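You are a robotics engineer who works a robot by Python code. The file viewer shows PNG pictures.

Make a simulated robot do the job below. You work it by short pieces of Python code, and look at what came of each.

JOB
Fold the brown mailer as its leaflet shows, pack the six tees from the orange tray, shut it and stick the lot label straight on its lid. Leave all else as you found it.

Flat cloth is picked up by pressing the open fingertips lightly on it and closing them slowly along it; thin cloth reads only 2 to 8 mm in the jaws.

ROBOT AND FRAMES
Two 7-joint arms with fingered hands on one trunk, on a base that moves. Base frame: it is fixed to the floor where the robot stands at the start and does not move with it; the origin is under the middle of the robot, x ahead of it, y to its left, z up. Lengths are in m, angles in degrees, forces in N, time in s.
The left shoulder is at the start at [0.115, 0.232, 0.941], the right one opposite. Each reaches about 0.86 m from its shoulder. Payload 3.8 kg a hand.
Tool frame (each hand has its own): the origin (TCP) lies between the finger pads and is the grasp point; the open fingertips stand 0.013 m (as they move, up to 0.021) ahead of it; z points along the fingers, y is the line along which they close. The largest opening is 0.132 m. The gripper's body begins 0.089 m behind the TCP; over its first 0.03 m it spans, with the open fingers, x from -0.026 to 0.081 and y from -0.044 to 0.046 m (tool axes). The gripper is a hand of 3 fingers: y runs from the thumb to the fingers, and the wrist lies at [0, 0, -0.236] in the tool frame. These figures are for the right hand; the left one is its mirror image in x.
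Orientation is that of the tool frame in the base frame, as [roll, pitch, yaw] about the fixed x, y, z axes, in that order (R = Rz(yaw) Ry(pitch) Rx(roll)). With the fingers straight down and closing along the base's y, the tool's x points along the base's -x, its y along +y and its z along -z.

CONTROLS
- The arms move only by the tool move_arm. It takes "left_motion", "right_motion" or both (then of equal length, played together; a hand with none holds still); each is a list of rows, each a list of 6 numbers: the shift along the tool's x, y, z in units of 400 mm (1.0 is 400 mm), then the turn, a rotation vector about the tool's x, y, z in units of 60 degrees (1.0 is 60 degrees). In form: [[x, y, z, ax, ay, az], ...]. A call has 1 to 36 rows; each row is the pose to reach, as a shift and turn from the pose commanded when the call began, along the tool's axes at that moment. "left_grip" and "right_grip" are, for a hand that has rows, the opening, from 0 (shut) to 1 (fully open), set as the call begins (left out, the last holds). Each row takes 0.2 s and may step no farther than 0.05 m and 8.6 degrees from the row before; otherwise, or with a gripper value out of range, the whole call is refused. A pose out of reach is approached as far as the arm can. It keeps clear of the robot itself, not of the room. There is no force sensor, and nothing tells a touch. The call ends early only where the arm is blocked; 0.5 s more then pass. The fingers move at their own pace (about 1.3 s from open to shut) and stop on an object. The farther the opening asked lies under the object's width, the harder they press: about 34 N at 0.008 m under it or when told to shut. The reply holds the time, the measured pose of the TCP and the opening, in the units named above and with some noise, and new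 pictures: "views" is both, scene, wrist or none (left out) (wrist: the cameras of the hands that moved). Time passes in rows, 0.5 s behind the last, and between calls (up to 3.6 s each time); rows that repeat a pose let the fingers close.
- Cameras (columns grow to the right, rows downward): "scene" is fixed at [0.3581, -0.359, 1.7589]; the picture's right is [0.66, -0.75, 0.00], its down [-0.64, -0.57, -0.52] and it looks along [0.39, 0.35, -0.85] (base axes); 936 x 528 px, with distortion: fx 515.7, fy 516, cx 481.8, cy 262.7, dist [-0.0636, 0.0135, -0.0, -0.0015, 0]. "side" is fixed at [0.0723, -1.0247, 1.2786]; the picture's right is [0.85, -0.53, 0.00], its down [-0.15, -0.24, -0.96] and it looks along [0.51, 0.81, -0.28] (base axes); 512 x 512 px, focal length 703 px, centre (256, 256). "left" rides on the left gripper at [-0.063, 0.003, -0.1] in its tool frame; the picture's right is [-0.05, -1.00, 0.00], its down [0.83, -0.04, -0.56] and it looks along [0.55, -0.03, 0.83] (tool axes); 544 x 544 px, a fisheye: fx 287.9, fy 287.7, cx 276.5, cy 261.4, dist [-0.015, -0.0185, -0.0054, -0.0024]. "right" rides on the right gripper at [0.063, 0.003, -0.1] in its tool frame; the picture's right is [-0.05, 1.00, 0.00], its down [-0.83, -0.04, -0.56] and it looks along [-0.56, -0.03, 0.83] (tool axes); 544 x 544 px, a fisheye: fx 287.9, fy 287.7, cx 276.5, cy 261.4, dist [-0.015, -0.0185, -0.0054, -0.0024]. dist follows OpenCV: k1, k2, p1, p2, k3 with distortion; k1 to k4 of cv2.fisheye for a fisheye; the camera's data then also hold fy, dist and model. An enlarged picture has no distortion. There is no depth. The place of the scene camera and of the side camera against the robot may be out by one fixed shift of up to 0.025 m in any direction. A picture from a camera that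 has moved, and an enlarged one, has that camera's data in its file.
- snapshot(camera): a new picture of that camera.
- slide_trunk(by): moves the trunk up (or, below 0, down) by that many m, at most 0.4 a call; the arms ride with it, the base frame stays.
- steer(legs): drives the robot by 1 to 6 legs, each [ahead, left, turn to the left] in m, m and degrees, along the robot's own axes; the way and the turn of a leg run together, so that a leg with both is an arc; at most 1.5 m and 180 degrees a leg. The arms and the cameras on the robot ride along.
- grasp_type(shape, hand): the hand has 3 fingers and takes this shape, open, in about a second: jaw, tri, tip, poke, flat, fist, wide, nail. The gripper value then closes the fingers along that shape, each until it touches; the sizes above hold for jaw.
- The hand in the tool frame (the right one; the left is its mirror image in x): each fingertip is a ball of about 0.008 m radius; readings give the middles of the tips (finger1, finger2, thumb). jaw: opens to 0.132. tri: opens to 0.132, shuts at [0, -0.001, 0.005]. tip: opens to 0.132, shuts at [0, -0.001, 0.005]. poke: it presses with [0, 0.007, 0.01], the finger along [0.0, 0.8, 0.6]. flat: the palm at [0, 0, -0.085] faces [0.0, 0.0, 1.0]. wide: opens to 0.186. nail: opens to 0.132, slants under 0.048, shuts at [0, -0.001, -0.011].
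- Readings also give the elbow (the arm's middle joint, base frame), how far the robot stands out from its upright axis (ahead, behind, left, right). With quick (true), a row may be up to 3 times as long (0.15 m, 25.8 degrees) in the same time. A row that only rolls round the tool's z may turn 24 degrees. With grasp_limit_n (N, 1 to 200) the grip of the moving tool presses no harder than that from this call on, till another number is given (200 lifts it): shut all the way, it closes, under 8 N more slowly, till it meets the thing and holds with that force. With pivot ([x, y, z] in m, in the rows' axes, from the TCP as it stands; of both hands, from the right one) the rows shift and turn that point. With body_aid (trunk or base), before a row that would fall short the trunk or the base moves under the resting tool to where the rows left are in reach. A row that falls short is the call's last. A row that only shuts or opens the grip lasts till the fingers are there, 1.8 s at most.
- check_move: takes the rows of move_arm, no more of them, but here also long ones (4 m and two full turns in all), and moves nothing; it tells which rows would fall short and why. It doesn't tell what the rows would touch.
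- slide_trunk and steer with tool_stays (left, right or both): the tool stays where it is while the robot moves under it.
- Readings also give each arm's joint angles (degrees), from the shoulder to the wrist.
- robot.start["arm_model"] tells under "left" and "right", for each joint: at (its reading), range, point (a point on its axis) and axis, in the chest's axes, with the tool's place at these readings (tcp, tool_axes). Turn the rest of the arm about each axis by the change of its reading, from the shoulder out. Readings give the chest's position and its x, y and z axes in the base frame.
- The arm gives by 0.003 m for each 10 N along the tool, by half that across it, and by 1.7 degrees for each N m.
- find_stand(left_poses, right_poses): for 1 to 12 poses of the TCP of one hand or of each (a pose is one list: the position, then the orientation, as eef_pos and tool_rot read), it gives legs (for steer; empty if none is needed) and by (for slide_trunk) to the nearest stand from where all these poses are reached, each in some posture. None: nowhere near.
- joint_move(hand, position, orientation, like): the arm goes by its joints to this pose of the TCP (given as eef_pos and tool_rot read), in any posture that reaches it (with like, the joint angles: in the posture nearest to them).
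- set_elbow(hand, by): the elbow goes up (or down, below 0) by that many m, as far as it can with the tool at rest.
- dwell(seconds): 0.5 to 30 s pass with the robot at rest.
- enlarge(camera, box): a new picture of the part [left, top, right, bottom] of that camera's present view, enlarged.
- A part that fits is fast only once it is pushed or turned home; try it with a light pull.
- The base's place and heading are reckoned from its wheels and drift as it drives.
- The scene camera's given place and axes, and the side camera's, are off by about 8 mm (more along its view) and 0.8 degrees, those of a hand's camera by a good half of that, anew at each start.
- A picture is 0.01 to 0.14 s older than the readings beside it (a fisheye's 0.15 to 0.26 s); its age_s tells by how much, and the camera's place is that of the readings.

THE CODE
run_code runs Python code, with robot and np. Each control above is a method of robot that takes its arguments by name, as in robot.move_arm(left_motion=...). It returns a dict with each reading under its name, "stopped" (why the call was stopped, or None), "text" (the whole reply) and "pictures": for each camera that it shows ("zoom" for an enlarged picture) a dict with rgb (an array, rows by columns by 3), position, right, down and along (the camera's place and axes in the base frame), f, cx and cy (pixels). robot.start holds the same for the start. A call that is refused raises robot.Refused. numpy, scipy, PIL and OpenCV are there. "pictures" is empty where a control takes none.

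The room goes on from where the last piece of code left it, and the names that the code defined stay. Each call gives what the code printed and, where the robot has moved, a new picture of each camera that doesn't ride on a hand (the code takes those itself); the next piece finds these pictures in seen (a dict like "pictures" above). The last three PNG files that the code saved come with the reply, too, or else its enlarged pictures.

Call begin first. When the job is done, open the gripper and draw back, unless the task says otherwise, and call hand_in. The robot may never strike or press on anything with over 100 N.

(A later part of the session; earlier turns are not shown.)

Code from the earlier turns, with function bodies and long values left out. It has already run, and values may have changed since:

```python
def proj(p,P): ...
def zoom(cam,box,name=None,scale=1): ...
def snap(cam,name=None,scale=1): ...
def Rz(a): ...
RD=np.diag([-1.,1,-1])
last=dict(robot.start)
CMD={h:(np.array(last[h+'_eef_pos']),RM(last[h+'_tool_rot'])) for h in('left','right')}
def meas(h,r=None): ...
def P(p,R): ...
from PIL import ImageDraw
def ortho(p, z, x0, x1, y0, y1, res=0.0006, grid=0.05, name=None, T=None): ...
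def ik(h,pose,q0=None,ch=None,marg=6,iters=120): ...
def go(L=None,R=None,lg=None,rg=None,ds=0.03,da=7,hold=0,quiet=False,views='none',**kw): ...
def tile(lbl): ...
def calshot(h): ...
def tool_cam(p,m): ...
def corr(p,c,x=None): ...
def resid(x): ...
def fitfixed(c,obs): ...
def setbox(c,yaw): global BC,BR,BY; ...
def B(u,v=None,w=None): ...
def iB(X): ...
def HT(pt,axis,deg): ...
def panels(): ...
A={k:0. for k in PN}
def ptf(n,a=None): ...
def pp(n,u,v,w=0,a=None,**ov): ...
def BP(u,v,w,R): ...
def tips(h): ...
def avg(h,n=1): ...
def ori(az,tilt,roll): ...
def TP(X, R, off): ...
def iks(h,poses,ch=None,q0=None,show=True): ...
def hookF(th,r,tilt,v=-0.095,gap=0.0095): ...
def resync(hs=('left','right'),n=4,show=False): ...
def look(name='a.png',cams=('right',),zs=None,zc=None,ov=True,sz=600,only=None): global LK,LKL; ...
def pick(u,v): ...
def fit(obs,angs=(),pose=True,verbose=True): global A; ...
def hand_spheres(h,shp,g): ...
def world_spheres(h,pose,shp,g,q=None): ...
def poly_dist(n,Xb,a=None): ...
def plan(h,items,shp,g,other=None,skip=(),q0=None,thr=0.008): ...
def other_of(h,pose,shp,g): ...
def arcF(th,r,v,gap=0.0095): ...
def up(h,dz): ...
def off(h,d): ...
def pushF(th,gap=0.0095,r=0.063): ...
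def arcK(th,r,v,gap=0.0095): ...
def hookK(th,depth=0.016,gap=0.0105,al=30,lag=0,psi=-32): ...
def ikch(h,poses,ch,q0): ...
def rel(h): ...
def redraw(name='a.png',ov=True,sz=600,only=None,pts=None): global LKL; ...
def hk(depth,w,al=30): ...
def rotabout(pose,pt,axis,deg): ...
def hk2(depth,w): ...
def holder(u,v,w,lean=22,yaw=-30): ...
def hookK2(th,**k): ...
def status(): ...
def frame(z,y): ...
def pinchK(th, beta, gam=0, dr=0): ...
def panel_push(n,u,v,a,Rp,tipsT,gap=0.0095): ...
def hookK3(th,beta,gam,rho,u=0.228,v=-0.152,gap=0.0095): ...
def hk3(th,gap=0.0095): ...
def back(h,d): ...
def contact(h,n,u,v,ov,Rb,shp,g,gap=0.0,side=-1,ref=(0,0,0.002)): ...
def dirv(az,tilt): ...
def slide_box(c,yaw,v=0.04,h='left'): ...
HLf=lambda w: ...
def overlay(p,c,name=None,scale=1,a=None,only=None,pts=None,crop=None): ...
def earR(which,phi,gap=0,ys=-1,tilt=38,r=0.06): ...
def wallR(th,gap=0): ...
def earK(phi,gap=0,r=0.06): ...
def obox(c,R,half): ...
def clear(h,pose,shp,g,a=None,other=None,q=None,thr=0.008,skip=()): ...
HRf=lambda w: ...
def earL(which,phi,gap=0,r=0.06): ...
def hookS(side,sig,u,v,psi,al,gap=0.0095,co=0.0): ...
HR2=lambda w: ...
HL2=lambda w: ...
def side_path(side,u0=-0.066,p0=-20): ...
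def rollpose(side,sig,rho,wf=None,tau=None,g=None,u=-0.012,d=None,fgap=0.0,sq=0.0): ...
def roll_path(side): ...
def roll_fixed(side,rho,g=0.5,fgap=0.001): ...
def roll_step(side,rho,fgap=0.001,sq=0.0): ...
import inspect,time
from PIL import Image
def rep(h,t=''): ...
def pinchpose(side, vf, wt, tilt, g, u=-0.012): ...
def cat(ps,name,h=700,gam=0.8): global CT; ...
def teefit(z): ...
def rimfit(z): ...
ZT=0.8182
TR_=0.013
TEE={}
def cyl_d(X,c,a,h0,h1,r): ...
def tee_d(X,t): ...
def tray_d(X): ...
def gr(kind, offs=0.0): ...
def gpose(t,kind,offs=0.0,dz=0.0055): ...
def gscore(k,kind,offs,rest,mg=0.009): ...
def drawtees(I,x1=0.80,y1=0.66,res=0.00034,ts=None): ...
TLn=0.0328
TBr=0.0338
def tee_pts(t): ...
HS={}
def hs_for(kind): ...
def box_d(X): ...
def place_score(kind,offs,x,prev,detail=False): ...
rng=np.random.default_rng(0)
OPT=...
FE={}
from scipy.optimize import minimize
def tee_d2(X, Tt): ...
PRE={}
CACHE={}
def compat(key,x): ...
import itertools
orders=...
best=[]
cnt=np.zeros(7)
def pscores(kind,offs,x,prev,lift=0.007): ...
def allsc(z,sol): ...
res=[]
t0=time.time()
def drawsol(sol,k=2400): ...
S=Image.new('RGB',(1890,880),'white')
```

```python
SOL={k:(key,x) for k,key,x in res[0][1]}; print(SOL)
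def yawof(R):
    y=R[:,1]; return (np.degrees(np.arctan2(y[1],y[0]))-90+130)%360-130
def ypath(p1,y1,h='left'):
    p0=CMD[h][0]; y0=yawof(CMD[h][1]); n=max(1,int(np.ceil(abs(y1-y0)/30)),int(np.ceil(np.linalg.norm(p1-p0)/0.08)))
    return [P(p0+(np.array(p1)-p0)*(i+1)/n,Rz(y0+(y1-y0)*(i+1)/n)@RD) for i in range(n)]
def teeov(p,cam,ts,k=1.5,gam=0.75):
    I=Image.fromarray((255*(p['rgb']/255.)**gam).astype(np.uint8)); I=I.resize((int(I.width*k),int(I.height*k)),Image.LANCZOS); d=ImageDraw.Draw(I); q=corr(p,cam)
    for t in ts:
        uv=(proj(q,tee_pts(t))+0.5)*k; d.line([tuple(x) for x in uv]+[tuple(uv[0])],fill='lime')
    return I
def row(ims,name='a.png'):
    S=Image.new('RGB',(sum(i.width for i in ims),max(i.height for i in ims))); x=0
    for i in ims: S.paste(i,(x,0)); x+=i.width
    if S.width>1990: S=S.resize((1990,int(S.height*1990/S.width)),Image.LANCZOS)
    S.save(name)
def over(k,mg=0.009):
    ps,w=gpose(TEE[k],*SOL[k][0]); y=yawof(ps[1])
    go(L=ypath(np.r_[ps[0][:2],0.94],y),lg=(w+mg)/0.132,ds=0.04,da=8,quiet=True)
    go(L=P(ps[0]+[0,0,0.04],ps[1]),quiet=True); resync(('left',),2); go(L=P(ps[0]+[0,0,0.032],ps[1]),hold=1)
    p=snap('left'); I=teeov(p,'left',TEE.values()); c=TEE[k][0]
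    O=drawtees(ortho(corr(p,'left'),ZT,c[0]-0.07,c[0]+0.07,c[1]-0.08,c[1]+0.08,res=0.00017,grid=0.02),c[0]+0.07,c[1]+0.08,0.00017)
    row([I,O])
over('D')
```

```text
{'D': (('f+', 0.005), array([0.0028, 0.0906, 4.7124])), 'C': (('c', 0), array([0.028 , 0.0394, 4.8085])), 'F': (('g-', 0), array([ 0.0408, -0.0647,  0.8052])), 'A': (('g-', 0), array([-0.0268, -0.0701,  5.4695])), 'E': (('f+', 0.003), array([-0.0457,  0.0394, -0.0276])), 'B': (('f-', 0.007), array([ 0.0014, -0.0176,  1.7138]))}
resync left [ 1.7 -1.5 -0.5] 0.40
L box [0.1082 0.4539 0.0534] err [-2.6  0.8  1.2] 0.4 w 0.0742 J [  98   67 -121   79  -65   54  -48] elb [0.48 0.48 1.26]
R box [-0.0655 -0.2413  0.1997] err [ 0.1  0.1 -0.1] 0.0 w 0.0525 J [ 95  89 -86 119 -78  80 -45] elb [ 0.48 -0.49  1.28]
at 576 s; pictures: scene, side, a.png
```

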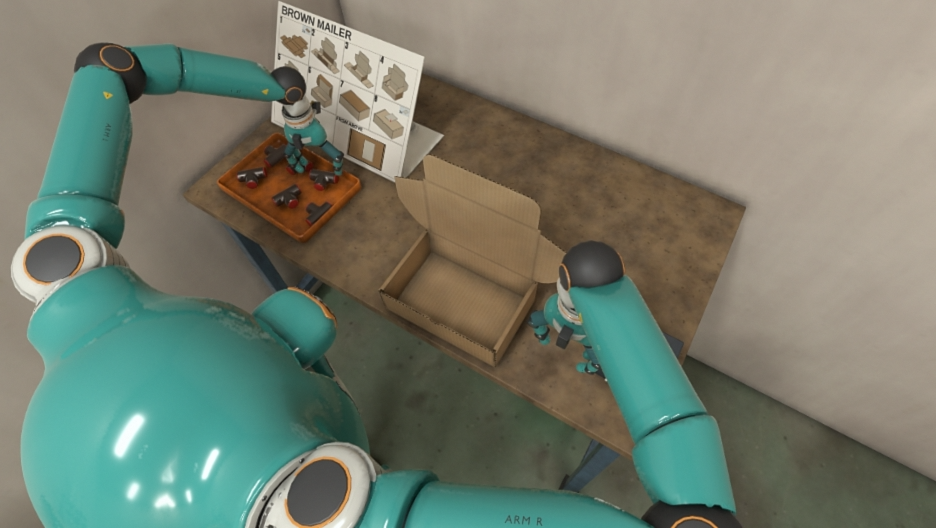

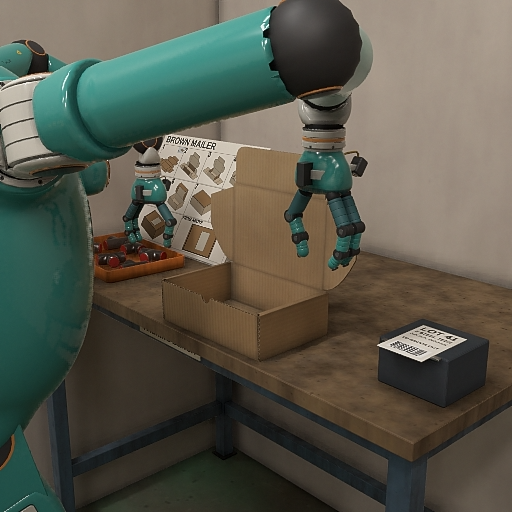

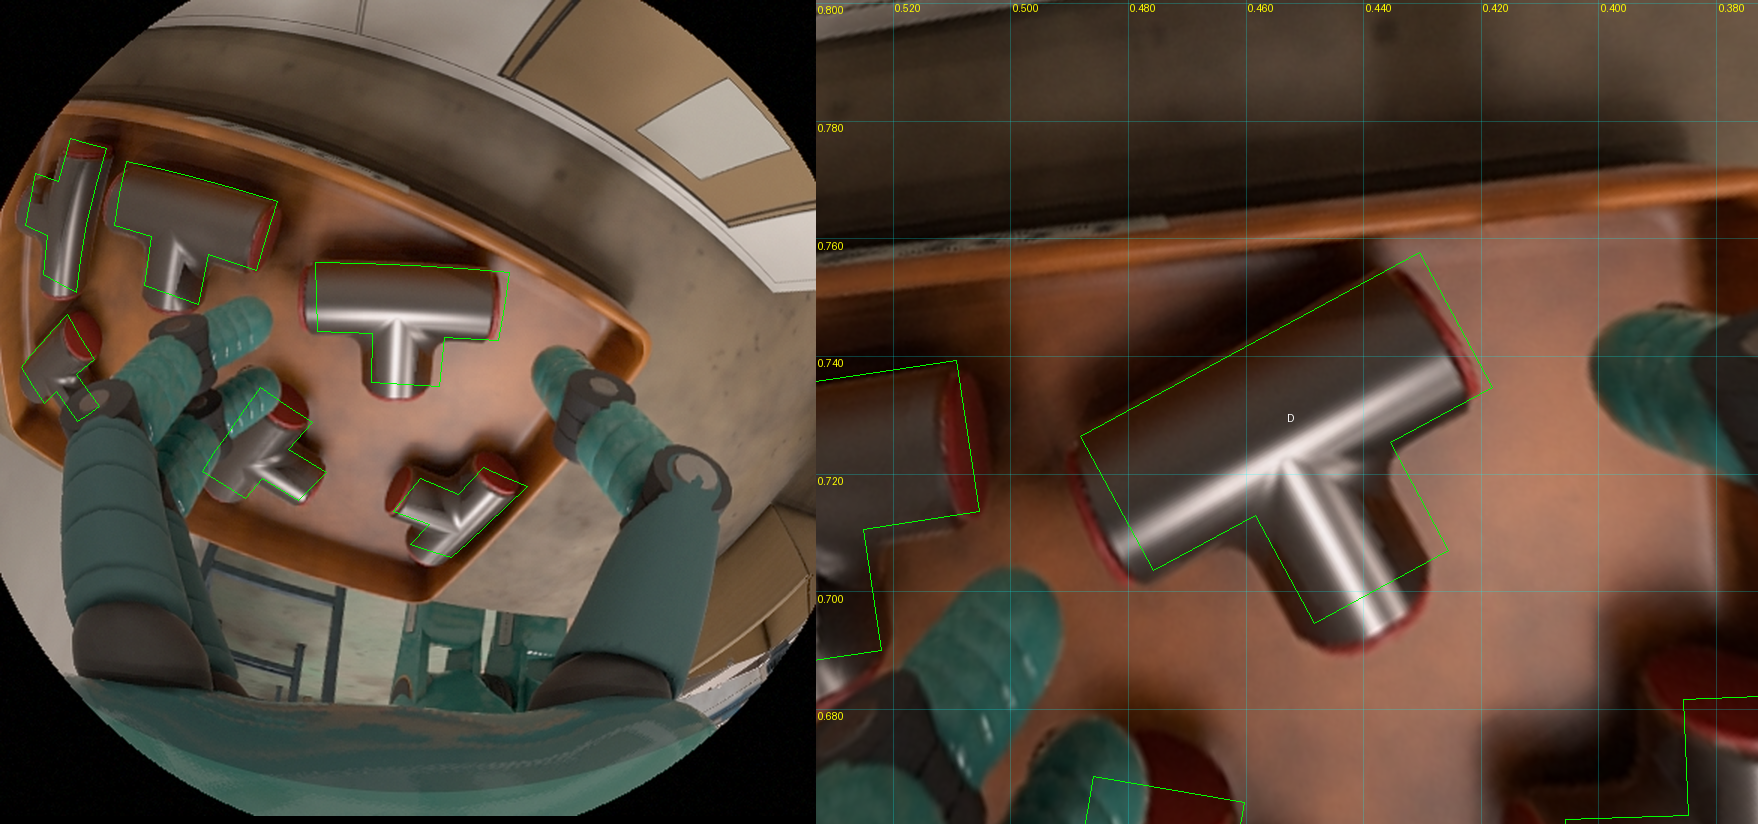

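```python
def grab(k,dx=0,dy=0,along=0,dz=0,lim=20):
    TEE[k]=(TEE[k][0]+[dx,dy,0],TEE[k][1]); ps,w=gpose(TEE[k],*SOL[k][0]); e=CMD['left'][0]-meas('left')[0]
    p=ps[0]+e+along*ps[1][:,1]+[0,0,dz]
    go(L=[P(np.r_[p[:2],CMD['left'][0][2]],ps[1]),P(p,ps[1])],ds=0.008,quiet=True); rep('left','down')
    go(L=P(p-along*ps[1][:,1],ps[1]),lg=max(0,(w-0.014)/0.132),grasp_limit_n=lim,hold=3,quiet=True); print('closed',last['left_width'],last['left_fingertips']); p1=snap('left')
    go(L=off('left',[0,0,0.03]),ds=0.008,quiet=True); print('lifted',last['left_width'],last['left_fingertips']); p2=snap('left')
    t=(TEE[k][0]+[0,0,0.03],TEE[k][1])
    z=zoom('side',[70,170,210,310])
    row([teeov(p1,'left',[TEE[k]],1.2),teeov(p2,'left',[t],1.2),teeov(z,'side',[t],1.25)])
grab('D',-0.002,0.0022,along=-0.001)
```

```text
down w 0.0741 err [-2.1  0.7  2.8] 0.4 [[0.1069, 0.5008, 0.017], [0.0842, 0.4938, 0.0163], [0.1248, 0.411, 0.0175]]
closed 0.0598 [[-0.0118, 0.0375, 0.0046], [0.0122, 0.0379, 0.0051], [0.0, -0.0391, 0.0036]]
lifted 0.0599 [[-0.0118, 0.0375, 0.0046], [0.0122, 0.0379, 0.0051], [0.0, -0.0391, 0.0036]]
at 580 s; pictures: scene, side, a.png
```

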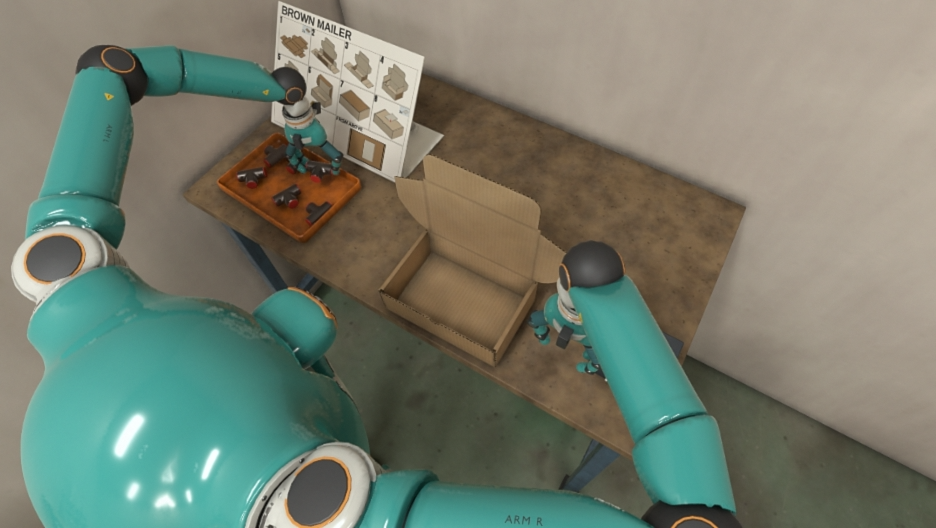

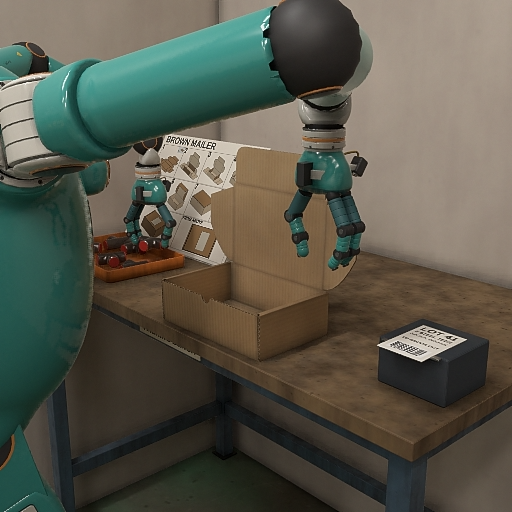

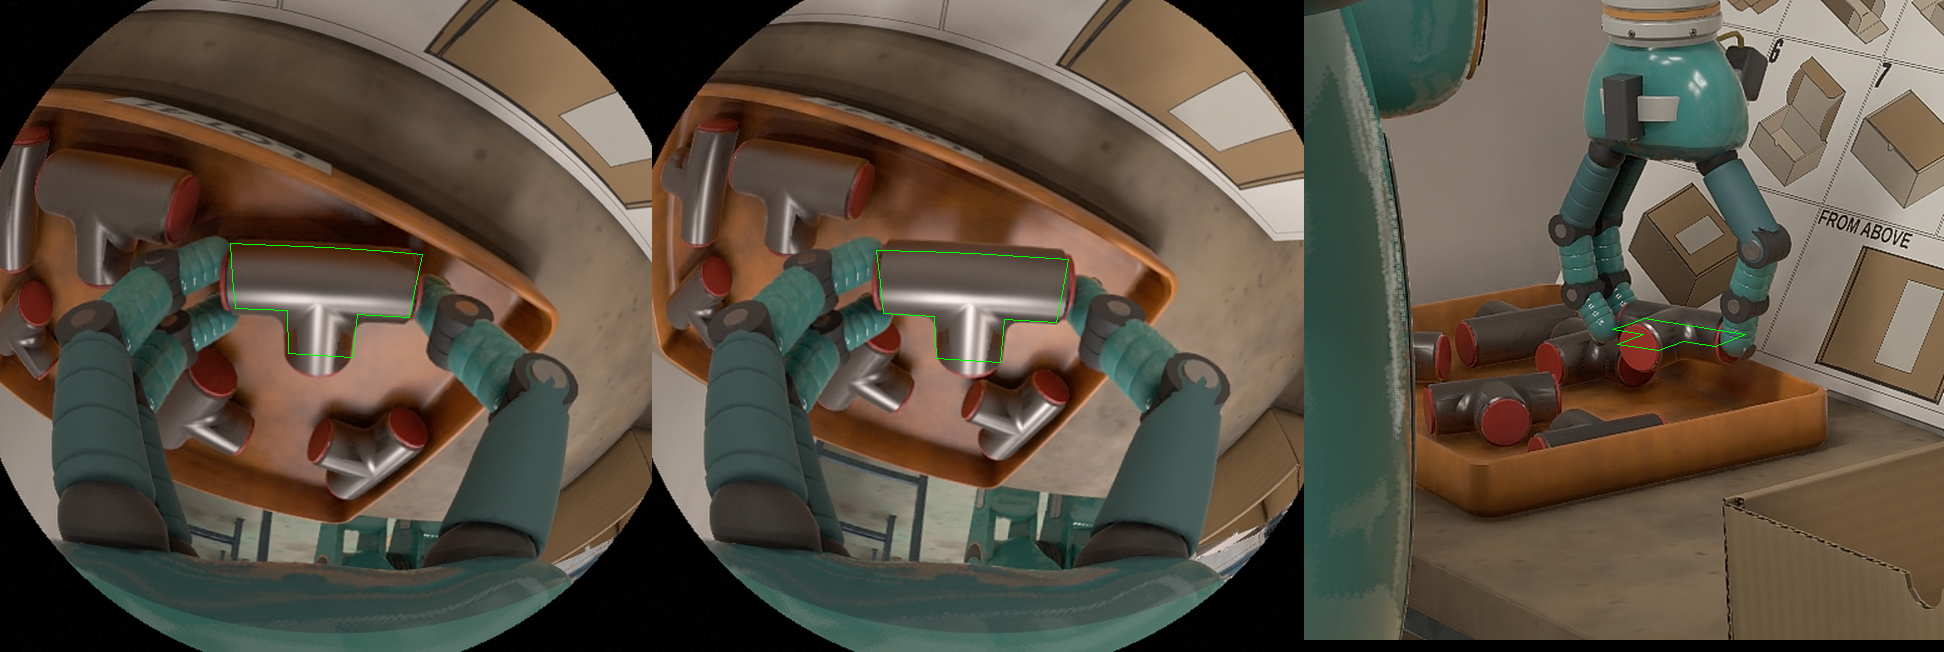

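```python
PLACED={}
def teeworld(x): return (B(x[0],x[1],TR_),BR@np.array([np.cos(x[2]),np.sin(x[2]),0]))
def carry(k,dry=False):
    key,x=SOL[k]; t=teeworld(x); ps,w=gpose(t,*key); y=yawof(ps[1]); g=(w+0.008)/0.132
    if not dry: go(L=P(np.r_[CMD['left'][0][:2],0.935],CMD['left'][1]),ds=0.02,quiet=True)
    mid=B(-0.03,0.22,0.132); W=ypath(mid,y); pb=iB(ps[0]); W+=[P(B(min(pb[0],-0.005),pb[1],0.132),ps[1]),P(B(pb[0],pb[1],0.125),ps[1])]
    q=None; oth=world_spheres('right',CMD['right'],'jaw',0.4,np.array(last['right_joint angles'])); bad=[]
    for p_ in W+[P(ps[0]+[0,0,0.05],ps[1]),P(ps[0]+[0,0,0.003],ps[1])]:
        q,e,an,mg=ik('left',p_,q0=q); c=clear('left',p_,'jaw',g,A,oth,q,0.01,('base','table'))
        if c or e>0.002 or mg<10: print(np.round(iB(p_[0]),3),np.round(q).astype(int),'m%d'%mg,c)
    if dry: return
    go(L=W,ds=0.03,da=7,quiet=True); resync(('left',),2); go(L=P(B(pb[0],pb[1],0.11),ps[1]),hold=1)
    look('a.png',cams=('left',),zs=[140,170,370,400],zc=[360,190,560,390],ov=True,sz=650,only=['base','F','K','IL','IR','lid'])
carry('D')
```

```text
[0.002 0.086 0.021] [ 90  32 -93  92 -94  68  84] m45 ['K/th1 9']
resync left [ 0.6  1.4 -0.6] 0.47
L box [0.001  0.0834 0.1104] err [-1.3 -2.2  0.4] 0.3 w 0.0598 J [ 118   32 -115   97  -66   53   78] elb [0.56 0.29 1.32]
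R box [-0.0655 -0.2413  0.2   ] err [0.1 0.1 0.2] 0.0 w 0.0525 J [ 96  89 -85 120 -78  80 -45] elb [ 0.48 -0.49  1.28]
at 588 s; pictures: scene, side
```

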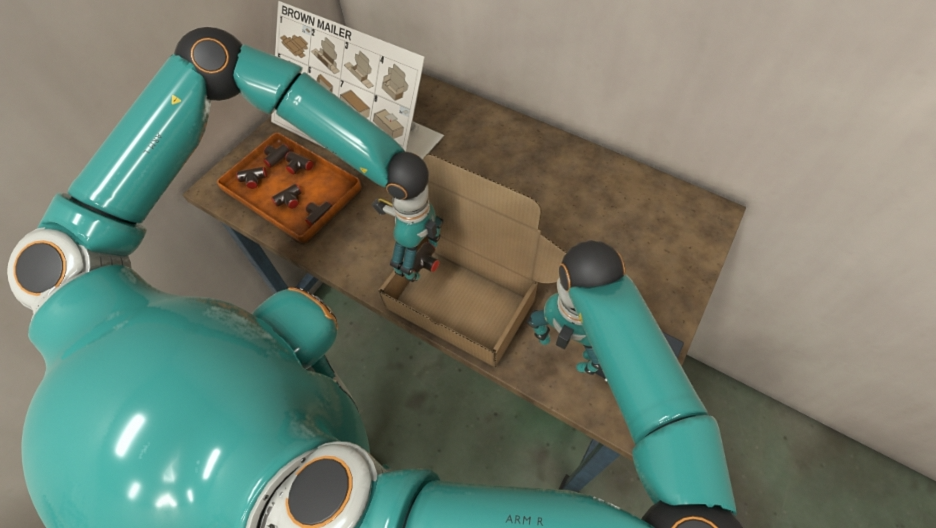

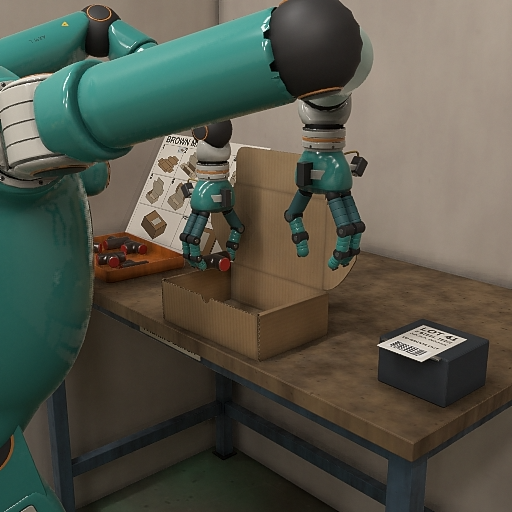

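```python
redraw('a.png',True,620,['base','F','K','IL','IR','lid']); print(Image.open('a.png').size)
```

```text
(1991, 620)
at 588 s; pictures: a.png
```

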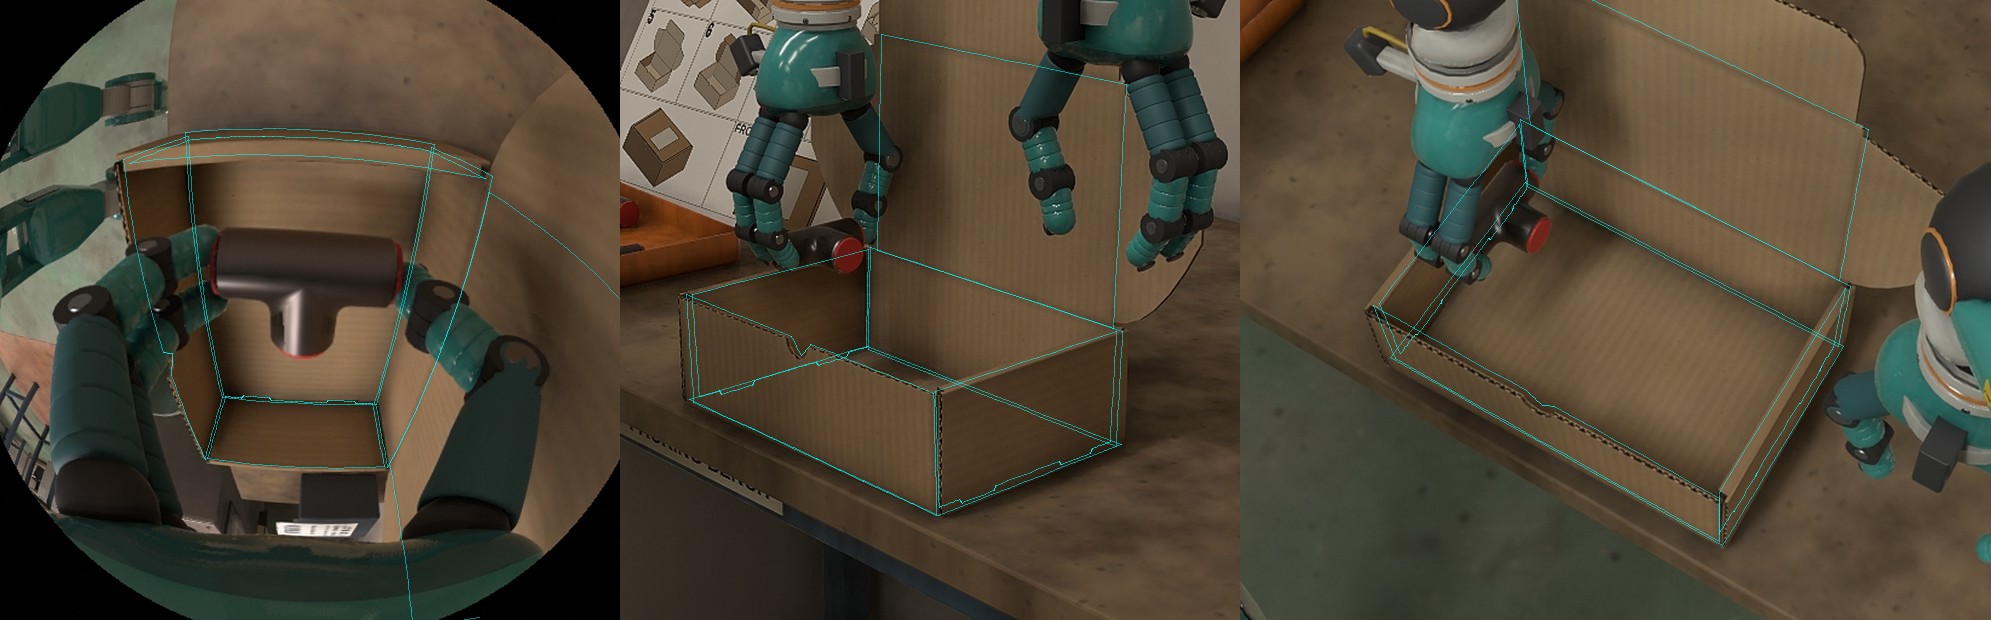

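```python
setbox(B(-0.0015,0.001,0),BY)
def lower(k,extra=0.0,show=True):
    key,x=SOL[k]; t=teeworld(x); S=hs_for(key[0])
    for lift in np.arange(0.001,0.012,0.001):
        ps,w=gpose(t,*key,dz=0.0055+lift); W=S[:,:3]@ps[1].T+ps[0]
        if min([(tee_d(W,p)-S[:,3]).min() for p in PLACED.values()]+[1])>0.002: break
    p=ps[0]+[0,0,extra]
    go(L=[P(np.r_[p[:2],CMD['left'][0][2]],ps[1]),P(p+[0,0,0.02],ps[1])],ds=0.015,quiet=True); go(L=P(p,ps[1]),ds=0.006,quiet=True); rep('left','lift %.3f'%lift)
    go(lg=(w+0.006)/0.132,hold=2,quiet=True); p1=snap('left'); PLACED[k]=t
    go(L=P(p+[0,0,0.03],ps[1]),ds=0.01,quiet=True); pb=iB(p)
    go(L=[P(B(pb[0],pb[1],0.11),ps[1]),P(B(min(pb[0],-0.01),pb[1],0.135),ps[1])],ds=0.025,quiet=True,hold=1); p2=snap('left')
    go(L=P(B(-0.03,0.22,0.135),ps[1]),ds=0.04,quiet=True); p3=zoom('scene',[370,210,550,380])
    row([teeov(p1,'left',PLACED.values(),1.15),teeov(p2,'left',PLACED.values(),1.15),teeov(p3,'scene',PLACED.values(),1.2).crop((230,0,900,630))],'b.png'); TEE.pop(k)
lower('D'); over('C')
```

```text
lift 0.001 w 0.0598 err [-2.3 -0.1  1.3] 0.3 [[-0.0376, 0.0971, 0.0162], [-0.0379, 0.0731, 0.0158], [0.039, 0.0857, 0.0171]]
resync left [-1.2 -2.  -0.6] 0.46
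L box [0.0242 0.6078 0.0528] err [0.9 1.2 0.6] 0.2 w 0.0551 J [  94   88 -123   84  -66   53   51] elb [0.37 0.54 1.27]
R box [-0.064  -0.2423  0.1998] err [0.1 0.1 0. ] 0.0 w 0.0525 J [ 96  89 -86 120 -78  80 -45] elb [ 0.48 -0.49  1.28]
at 601 s; pictures: scene, side, b.png, a.png
```

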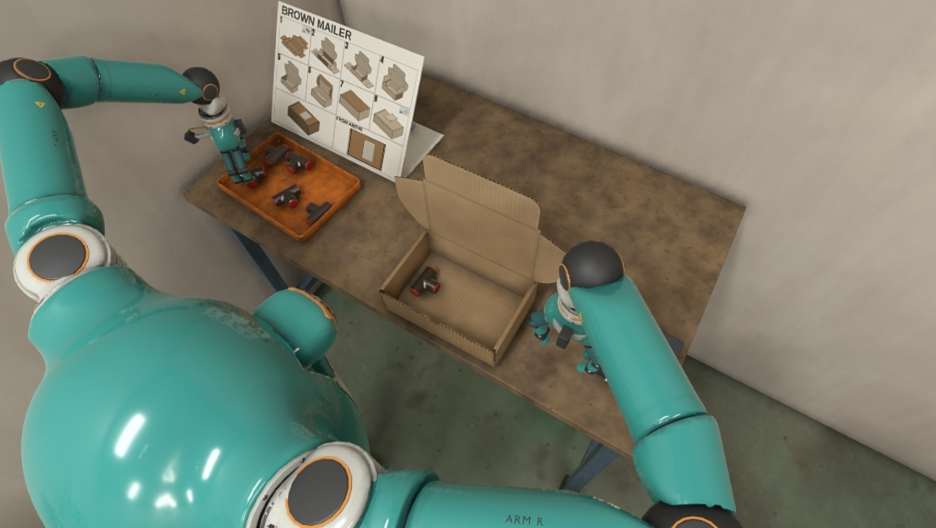

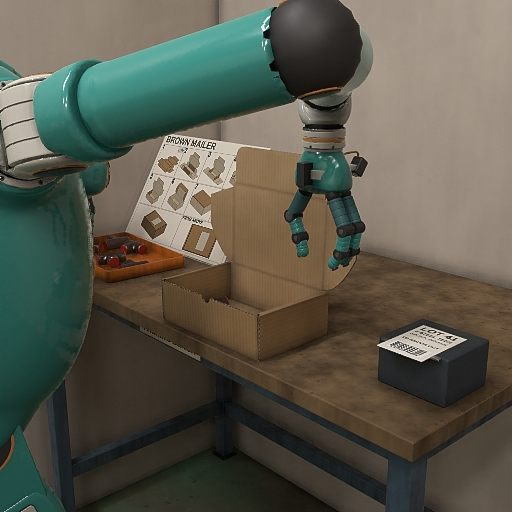

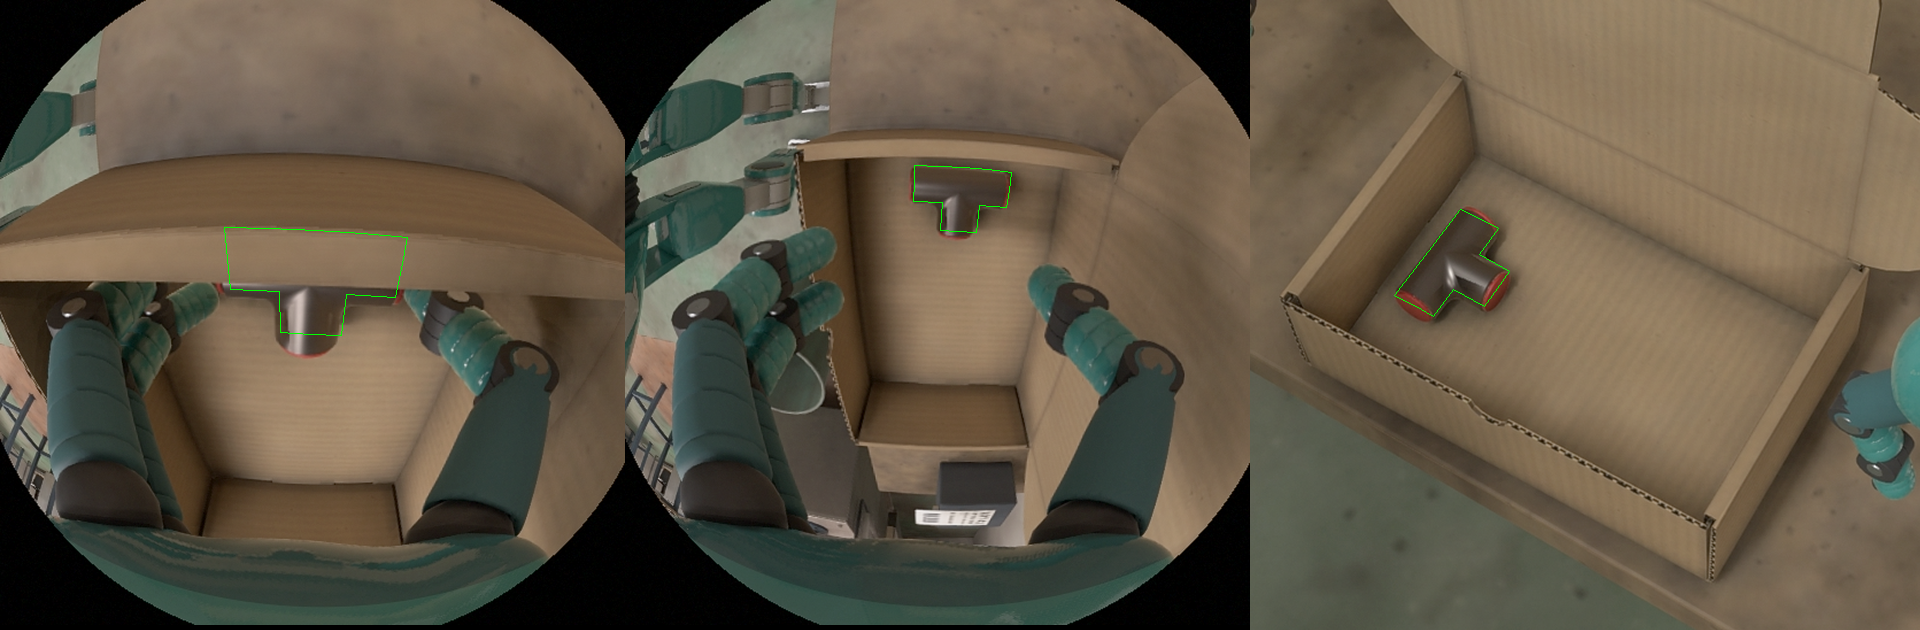

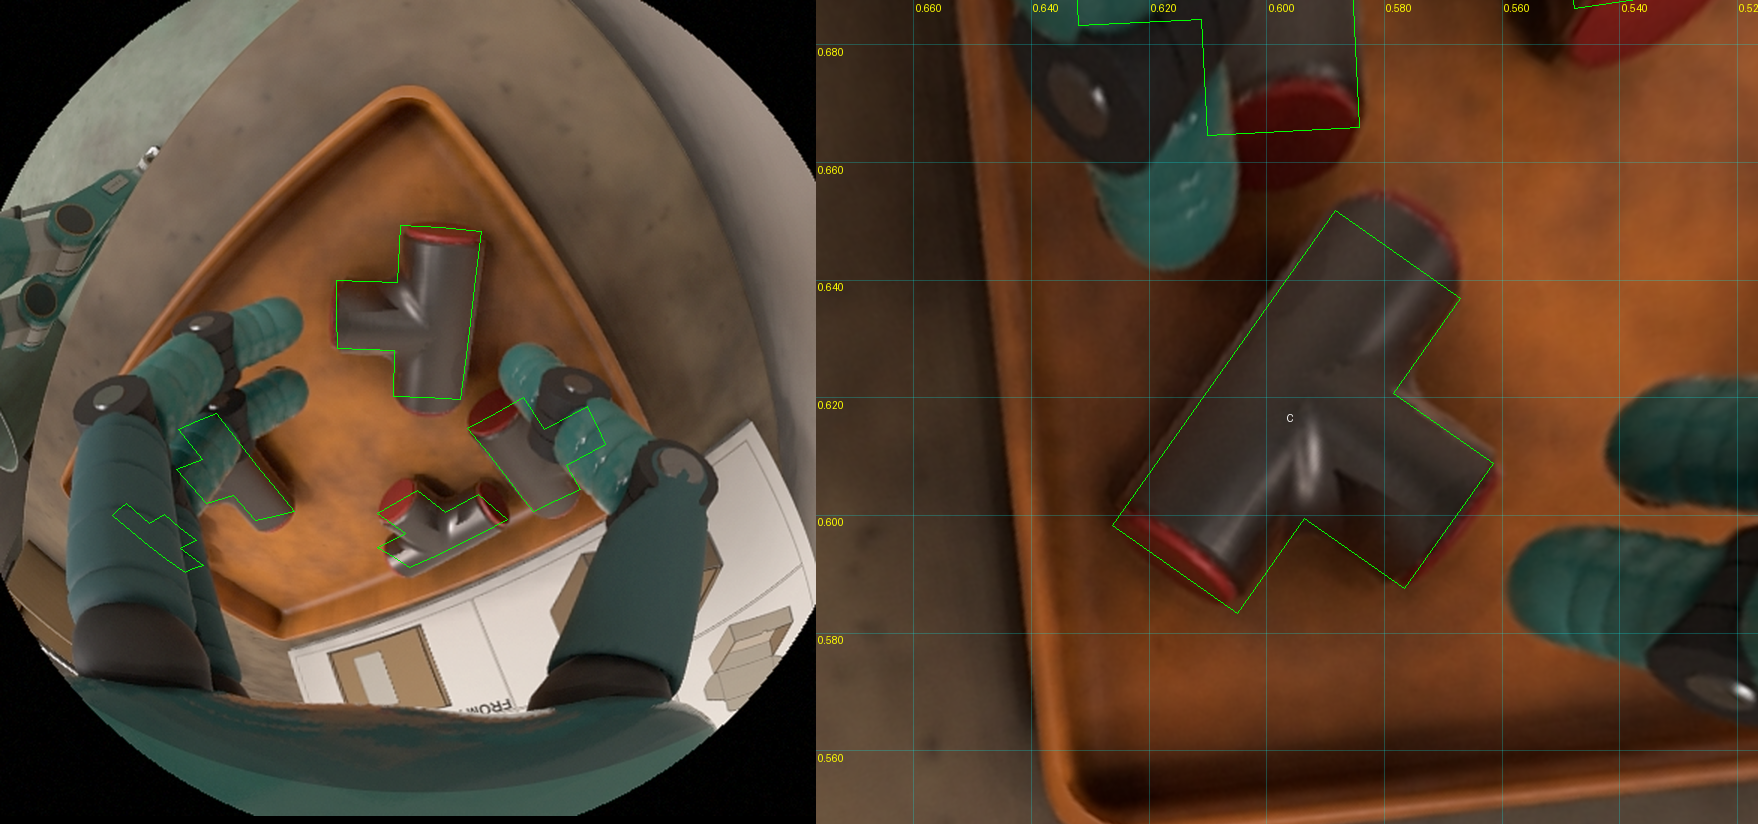

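```python
grab('C',0.0012,0.0); carry('C',dry=True)
```

```text
down w 0.0551 err [1.1 0.8 0.8] 0.3 [[-0.0087, 0.5884, 0.015], [0.0077, 0.5719, 0.0164], [0.0509, 0.6319, 0.0159]]
closed 0.0432 [[-0.0118, 0.0294, 0.0049], [0.0118, 0.0316, 0.0054], [-0.0001, -0.0289, 0.0036]]
lifted 0.0429 [[-0.0118, 0.0294, 0.0049], [0.0118, 0.0316, 0.0054], [-0.0001, -0.0289, 0.0036]]
[0.013 0.528 0.066] [ 66  91 -78  99 -85  66  81] m43 ['TRAY/f+tip 15']
[-0.03   0.22   0.132] [ 122   56 -122  119  -74   51  171] m0 []
at 605 s; pictures: scene, side, a.png
```

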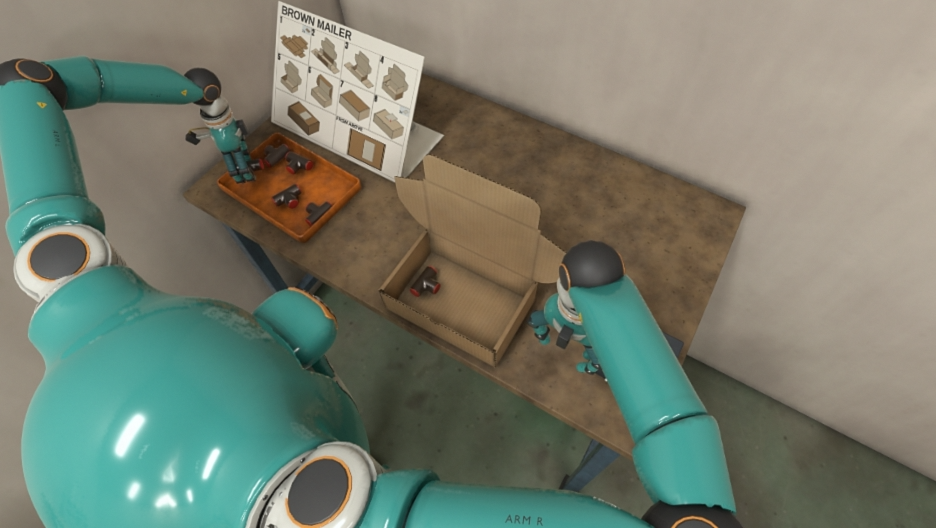

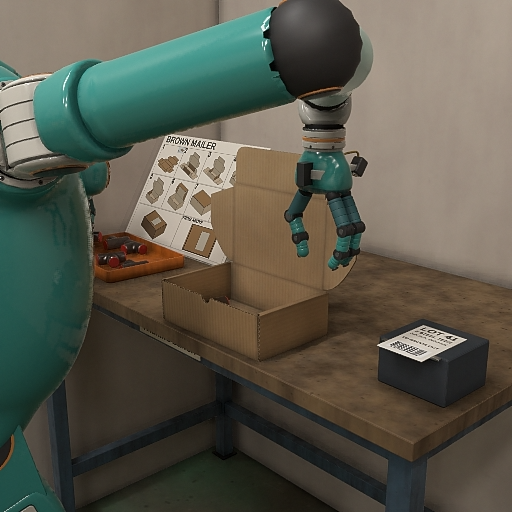

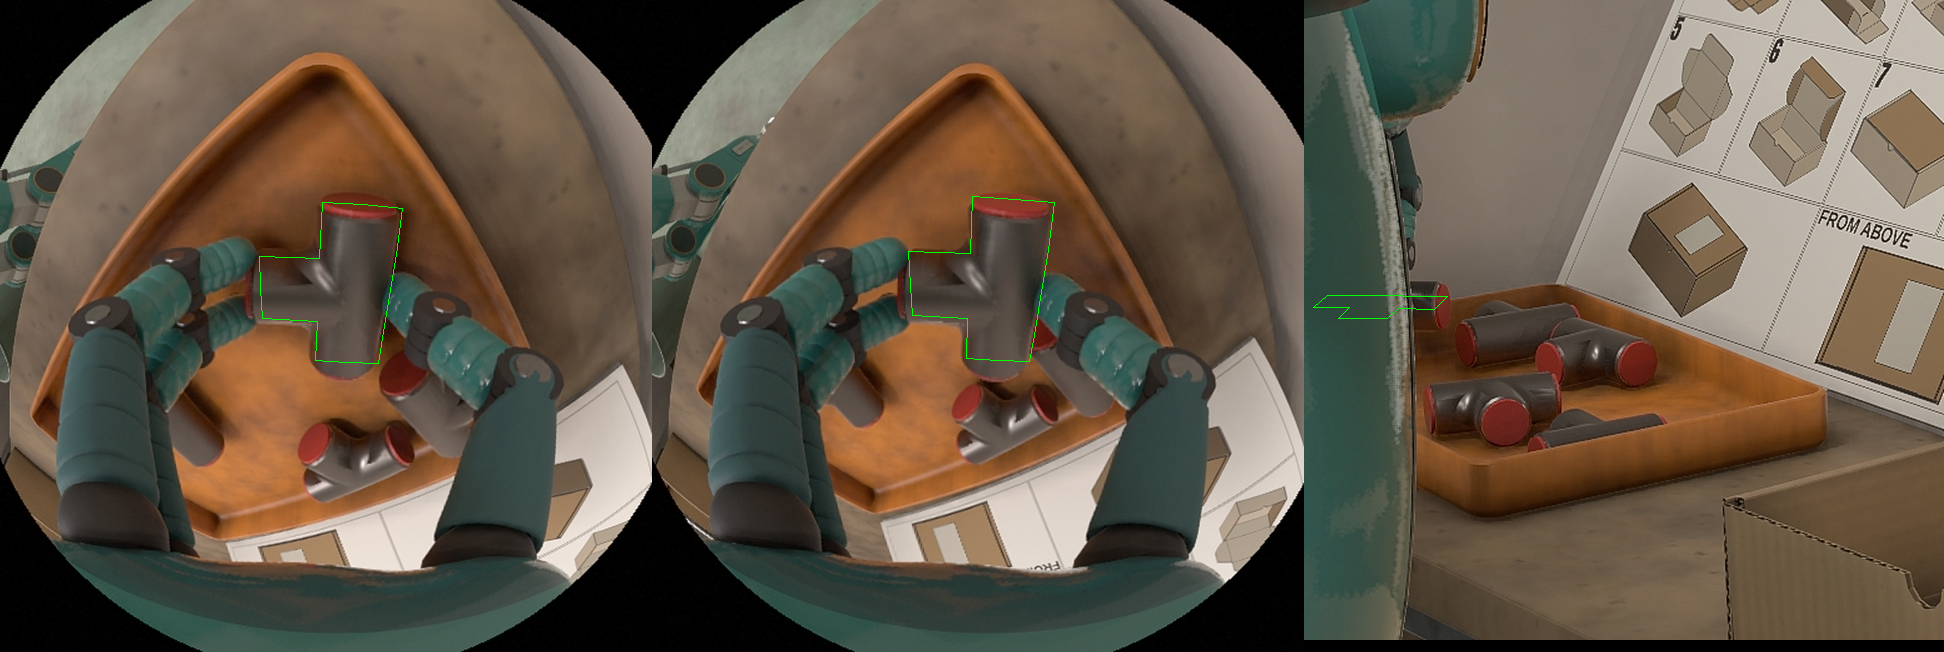

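```python
def carry(k,dry=False,show=True):
    key,x=SOL[k]; t=teeworld(x); ps,w=gpose(t,*key); y=yawof(ps[1]); g=(w+0.008)/0.132
    if not dry: go(L=P(np.r_[CMD['left'][0][:2],0.935],CMD['left'][1]),ds=0.02,quiet=True)
    mid=B(-0.03,0.22,0.132); W=ypath(mid,min(y,160)); pb=iB(ps[0]); W+=[P(B(min(pb[0],-0.005),pb[1],0.132),W[-1][1]),P(B(pb[0],pb[1],0.125),ps[1])]
    q=None; oth=world_spheres('right',CMD['right'],'jaw',0.4,np.array(last['right_joint angles'])); bad=[]
    for p_ in W+[P(ps[0]+[0,0,0.05],ps[1]),P(ps[0]+[0,0,0.003],ps[1])]:
        q,e,an,mg=ik('left',p_,q0=q); c=clear('left',p_,'jaw',g,A,oth,q,0.012,('base','table'))
        if c or e>0.002 or mg<15: print(np.round(iB(p_[0]),3),np.round(q).astype(int),'m%d'%mg,c)
    if dry: return
    go(L=W,ds=0.03,da=7,quiet=True); resync(('left',),2); go(L=P(B(pb[0],pb[1],0.11),ps[1]),hold=1)
    if show: look('a.png',cams=('left',),zs=[140,170,370,400],zc=[360,190,560,390],ov=True,sz=600,only=['base','F','K','IL','IR','lid'])
def lower(k,extra=0.0,show=True):
    key,x=SOL[k]; t=teeworld(x); S=hs_for(key[0])
    for lift in np.arange(0.001,0.012,0.001):
        ps,w=gpose(t,*key,dz=0.0055+lift); W=S[:,:3]@ps[1].T+ps[0]
        if min([(tee_d(W,p)-S[:,3]).min() for p in PLACED.values()]+[1])>0.002: break
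    p=ps[0]+[0,0,extra]
    go(L=[P(np.r_[p[:2],CMD['left'][0][2]],ps[1]),P(p+[0,0,0.02],ps[1])],ds=0.015,quiet=True); go(L=P(p,ps[1]),ds=0.006,quiet=True); rep('left','lift %.3f'%lift)
    go(lg=(w+0.006)/0.132,hold=2,quiet=True); p1=snap('left'); PLACED[k]=t
    go(L=P(p+[0,0,0.03],ps[1]),ds=0.01,quiet=True); pb=iB(p); R2=Rz(min(yawof(ps[1]),160))@RD
    go(L=[P(B(pb[0],pb[1],0.11),ps[1]),P(B(min(pb[0],-0.01),pb[1],0.135),R2)],ds=0.025,quiet=True,hold=1); p2=snap('left')
    go(L=P(B(-0.03,0.22,0.135),R2),ds=0.04,quiet=True); p3=zoom('scene',[370,210,550,380])
    row([teeov(p1,'left',PLACED.values(),1.15),teeov(p2,'left',PLACED.values(),1.15),teeov(p3,'scene',PLACED.values(),1.2).crop((230,0,900,630))],'b.png'); TEE.pop(k)
carry('C')
```

```text
[0.029 0.029 0.125] [ 127   17 -127   81  -39   49  157] m14 []
[0.029 0.029 0.069] [ 121   13 -130   79  -42   44  158] m12 ['lid/blk 12']
[0.029 0.029 0.021] [ 115   11 -130   75  -46   42  160] m11 ['lid/blk 10']
resync left [ 4.9  1.5 -2. ] 0.16
L box [0.0283 0.0269 0.1097] err [-0.7 -1.6 -0.3] 0.2 w 0.0431 J [ 114   23 -109   81  -64   60  170] elb [0.58 0.25 1.29]
R box [-0.0639 -0.2424  0.1996] err [ 0.2 -0.  -0.2] 0.1 w 0.0525 J [ 96  89 -86 120 -78  80 -45] elb [ 0.48 -0.49  1.29]
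at 614 s; pictures: scene, side, a.png
```

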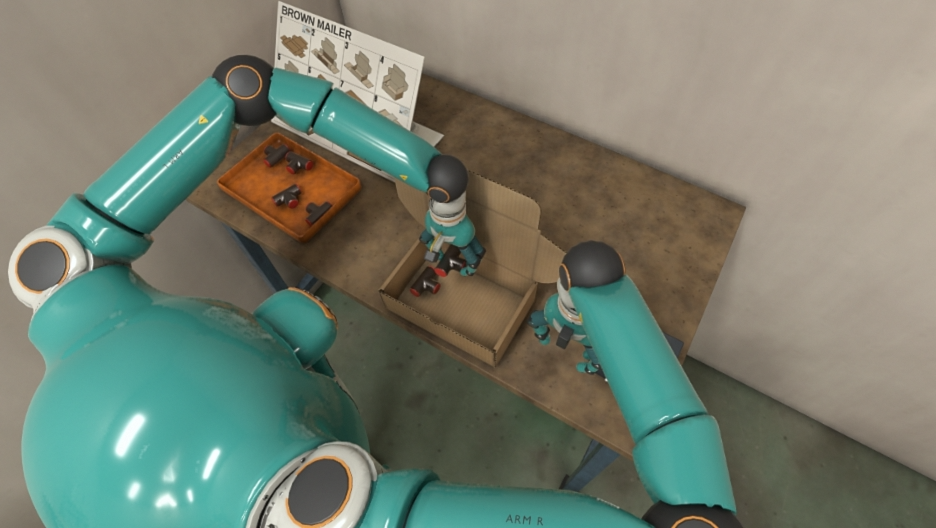

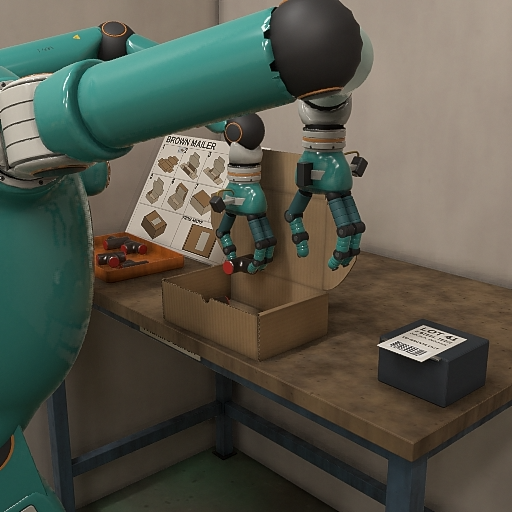

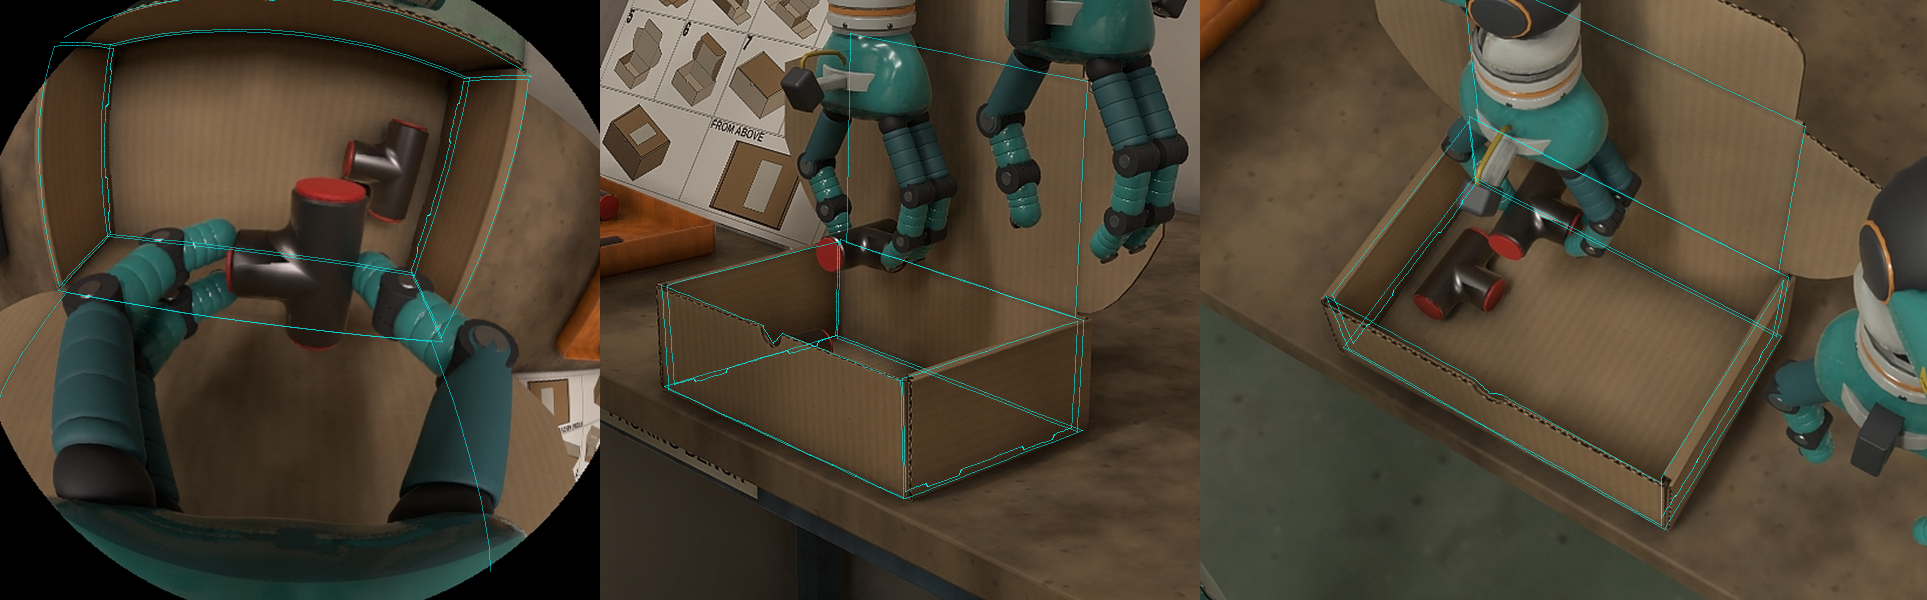

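```python
SOL['C']=(SOL['C'][0],SOL['C'][1]+[0.001,0,-0.1])
order='DCFAEB'; prev=[]
for k in order:
    s_,t,yw=pscores(*SOL[k][0],SOL[k][1],prev); prev.append(t); print(k,round(min(s_)*1000,1),round(yw))
lower('C'); over('F')
```

```text
D 4.4 100
C 3.2 190
F 4.4 146
A 4.4 53
E 4.4 188
B 3.7 108
lift 0.001 w 0.0431 err [-1.4  0.6  1.1] 0.2 [[0.0157, -0.0003, 0.0157], [0.0399, -0.0011, 0.0154], [0.0276, 0.058, 0.0171]]
resync left [-0.2 -0.3  0.4] 0.32
L box [0.0876 0.6044 0.0518] err [-0.6 -0.3 -0.4] 0.5 w 0.0341 J [  89   77 -118   66  -58   58   82] elb [0.43 0.52 1.24]
R box [-0.064  -0.2432  0.1998] err [ 0.1 -0.8  0. ] 0.1 w 0.0525 J [ 95  89 -86 119 -78  80 -45] elb [ 0.48 -0.49  1.28]
at 628 s; pictures: scene, side, b.png, a.png
```

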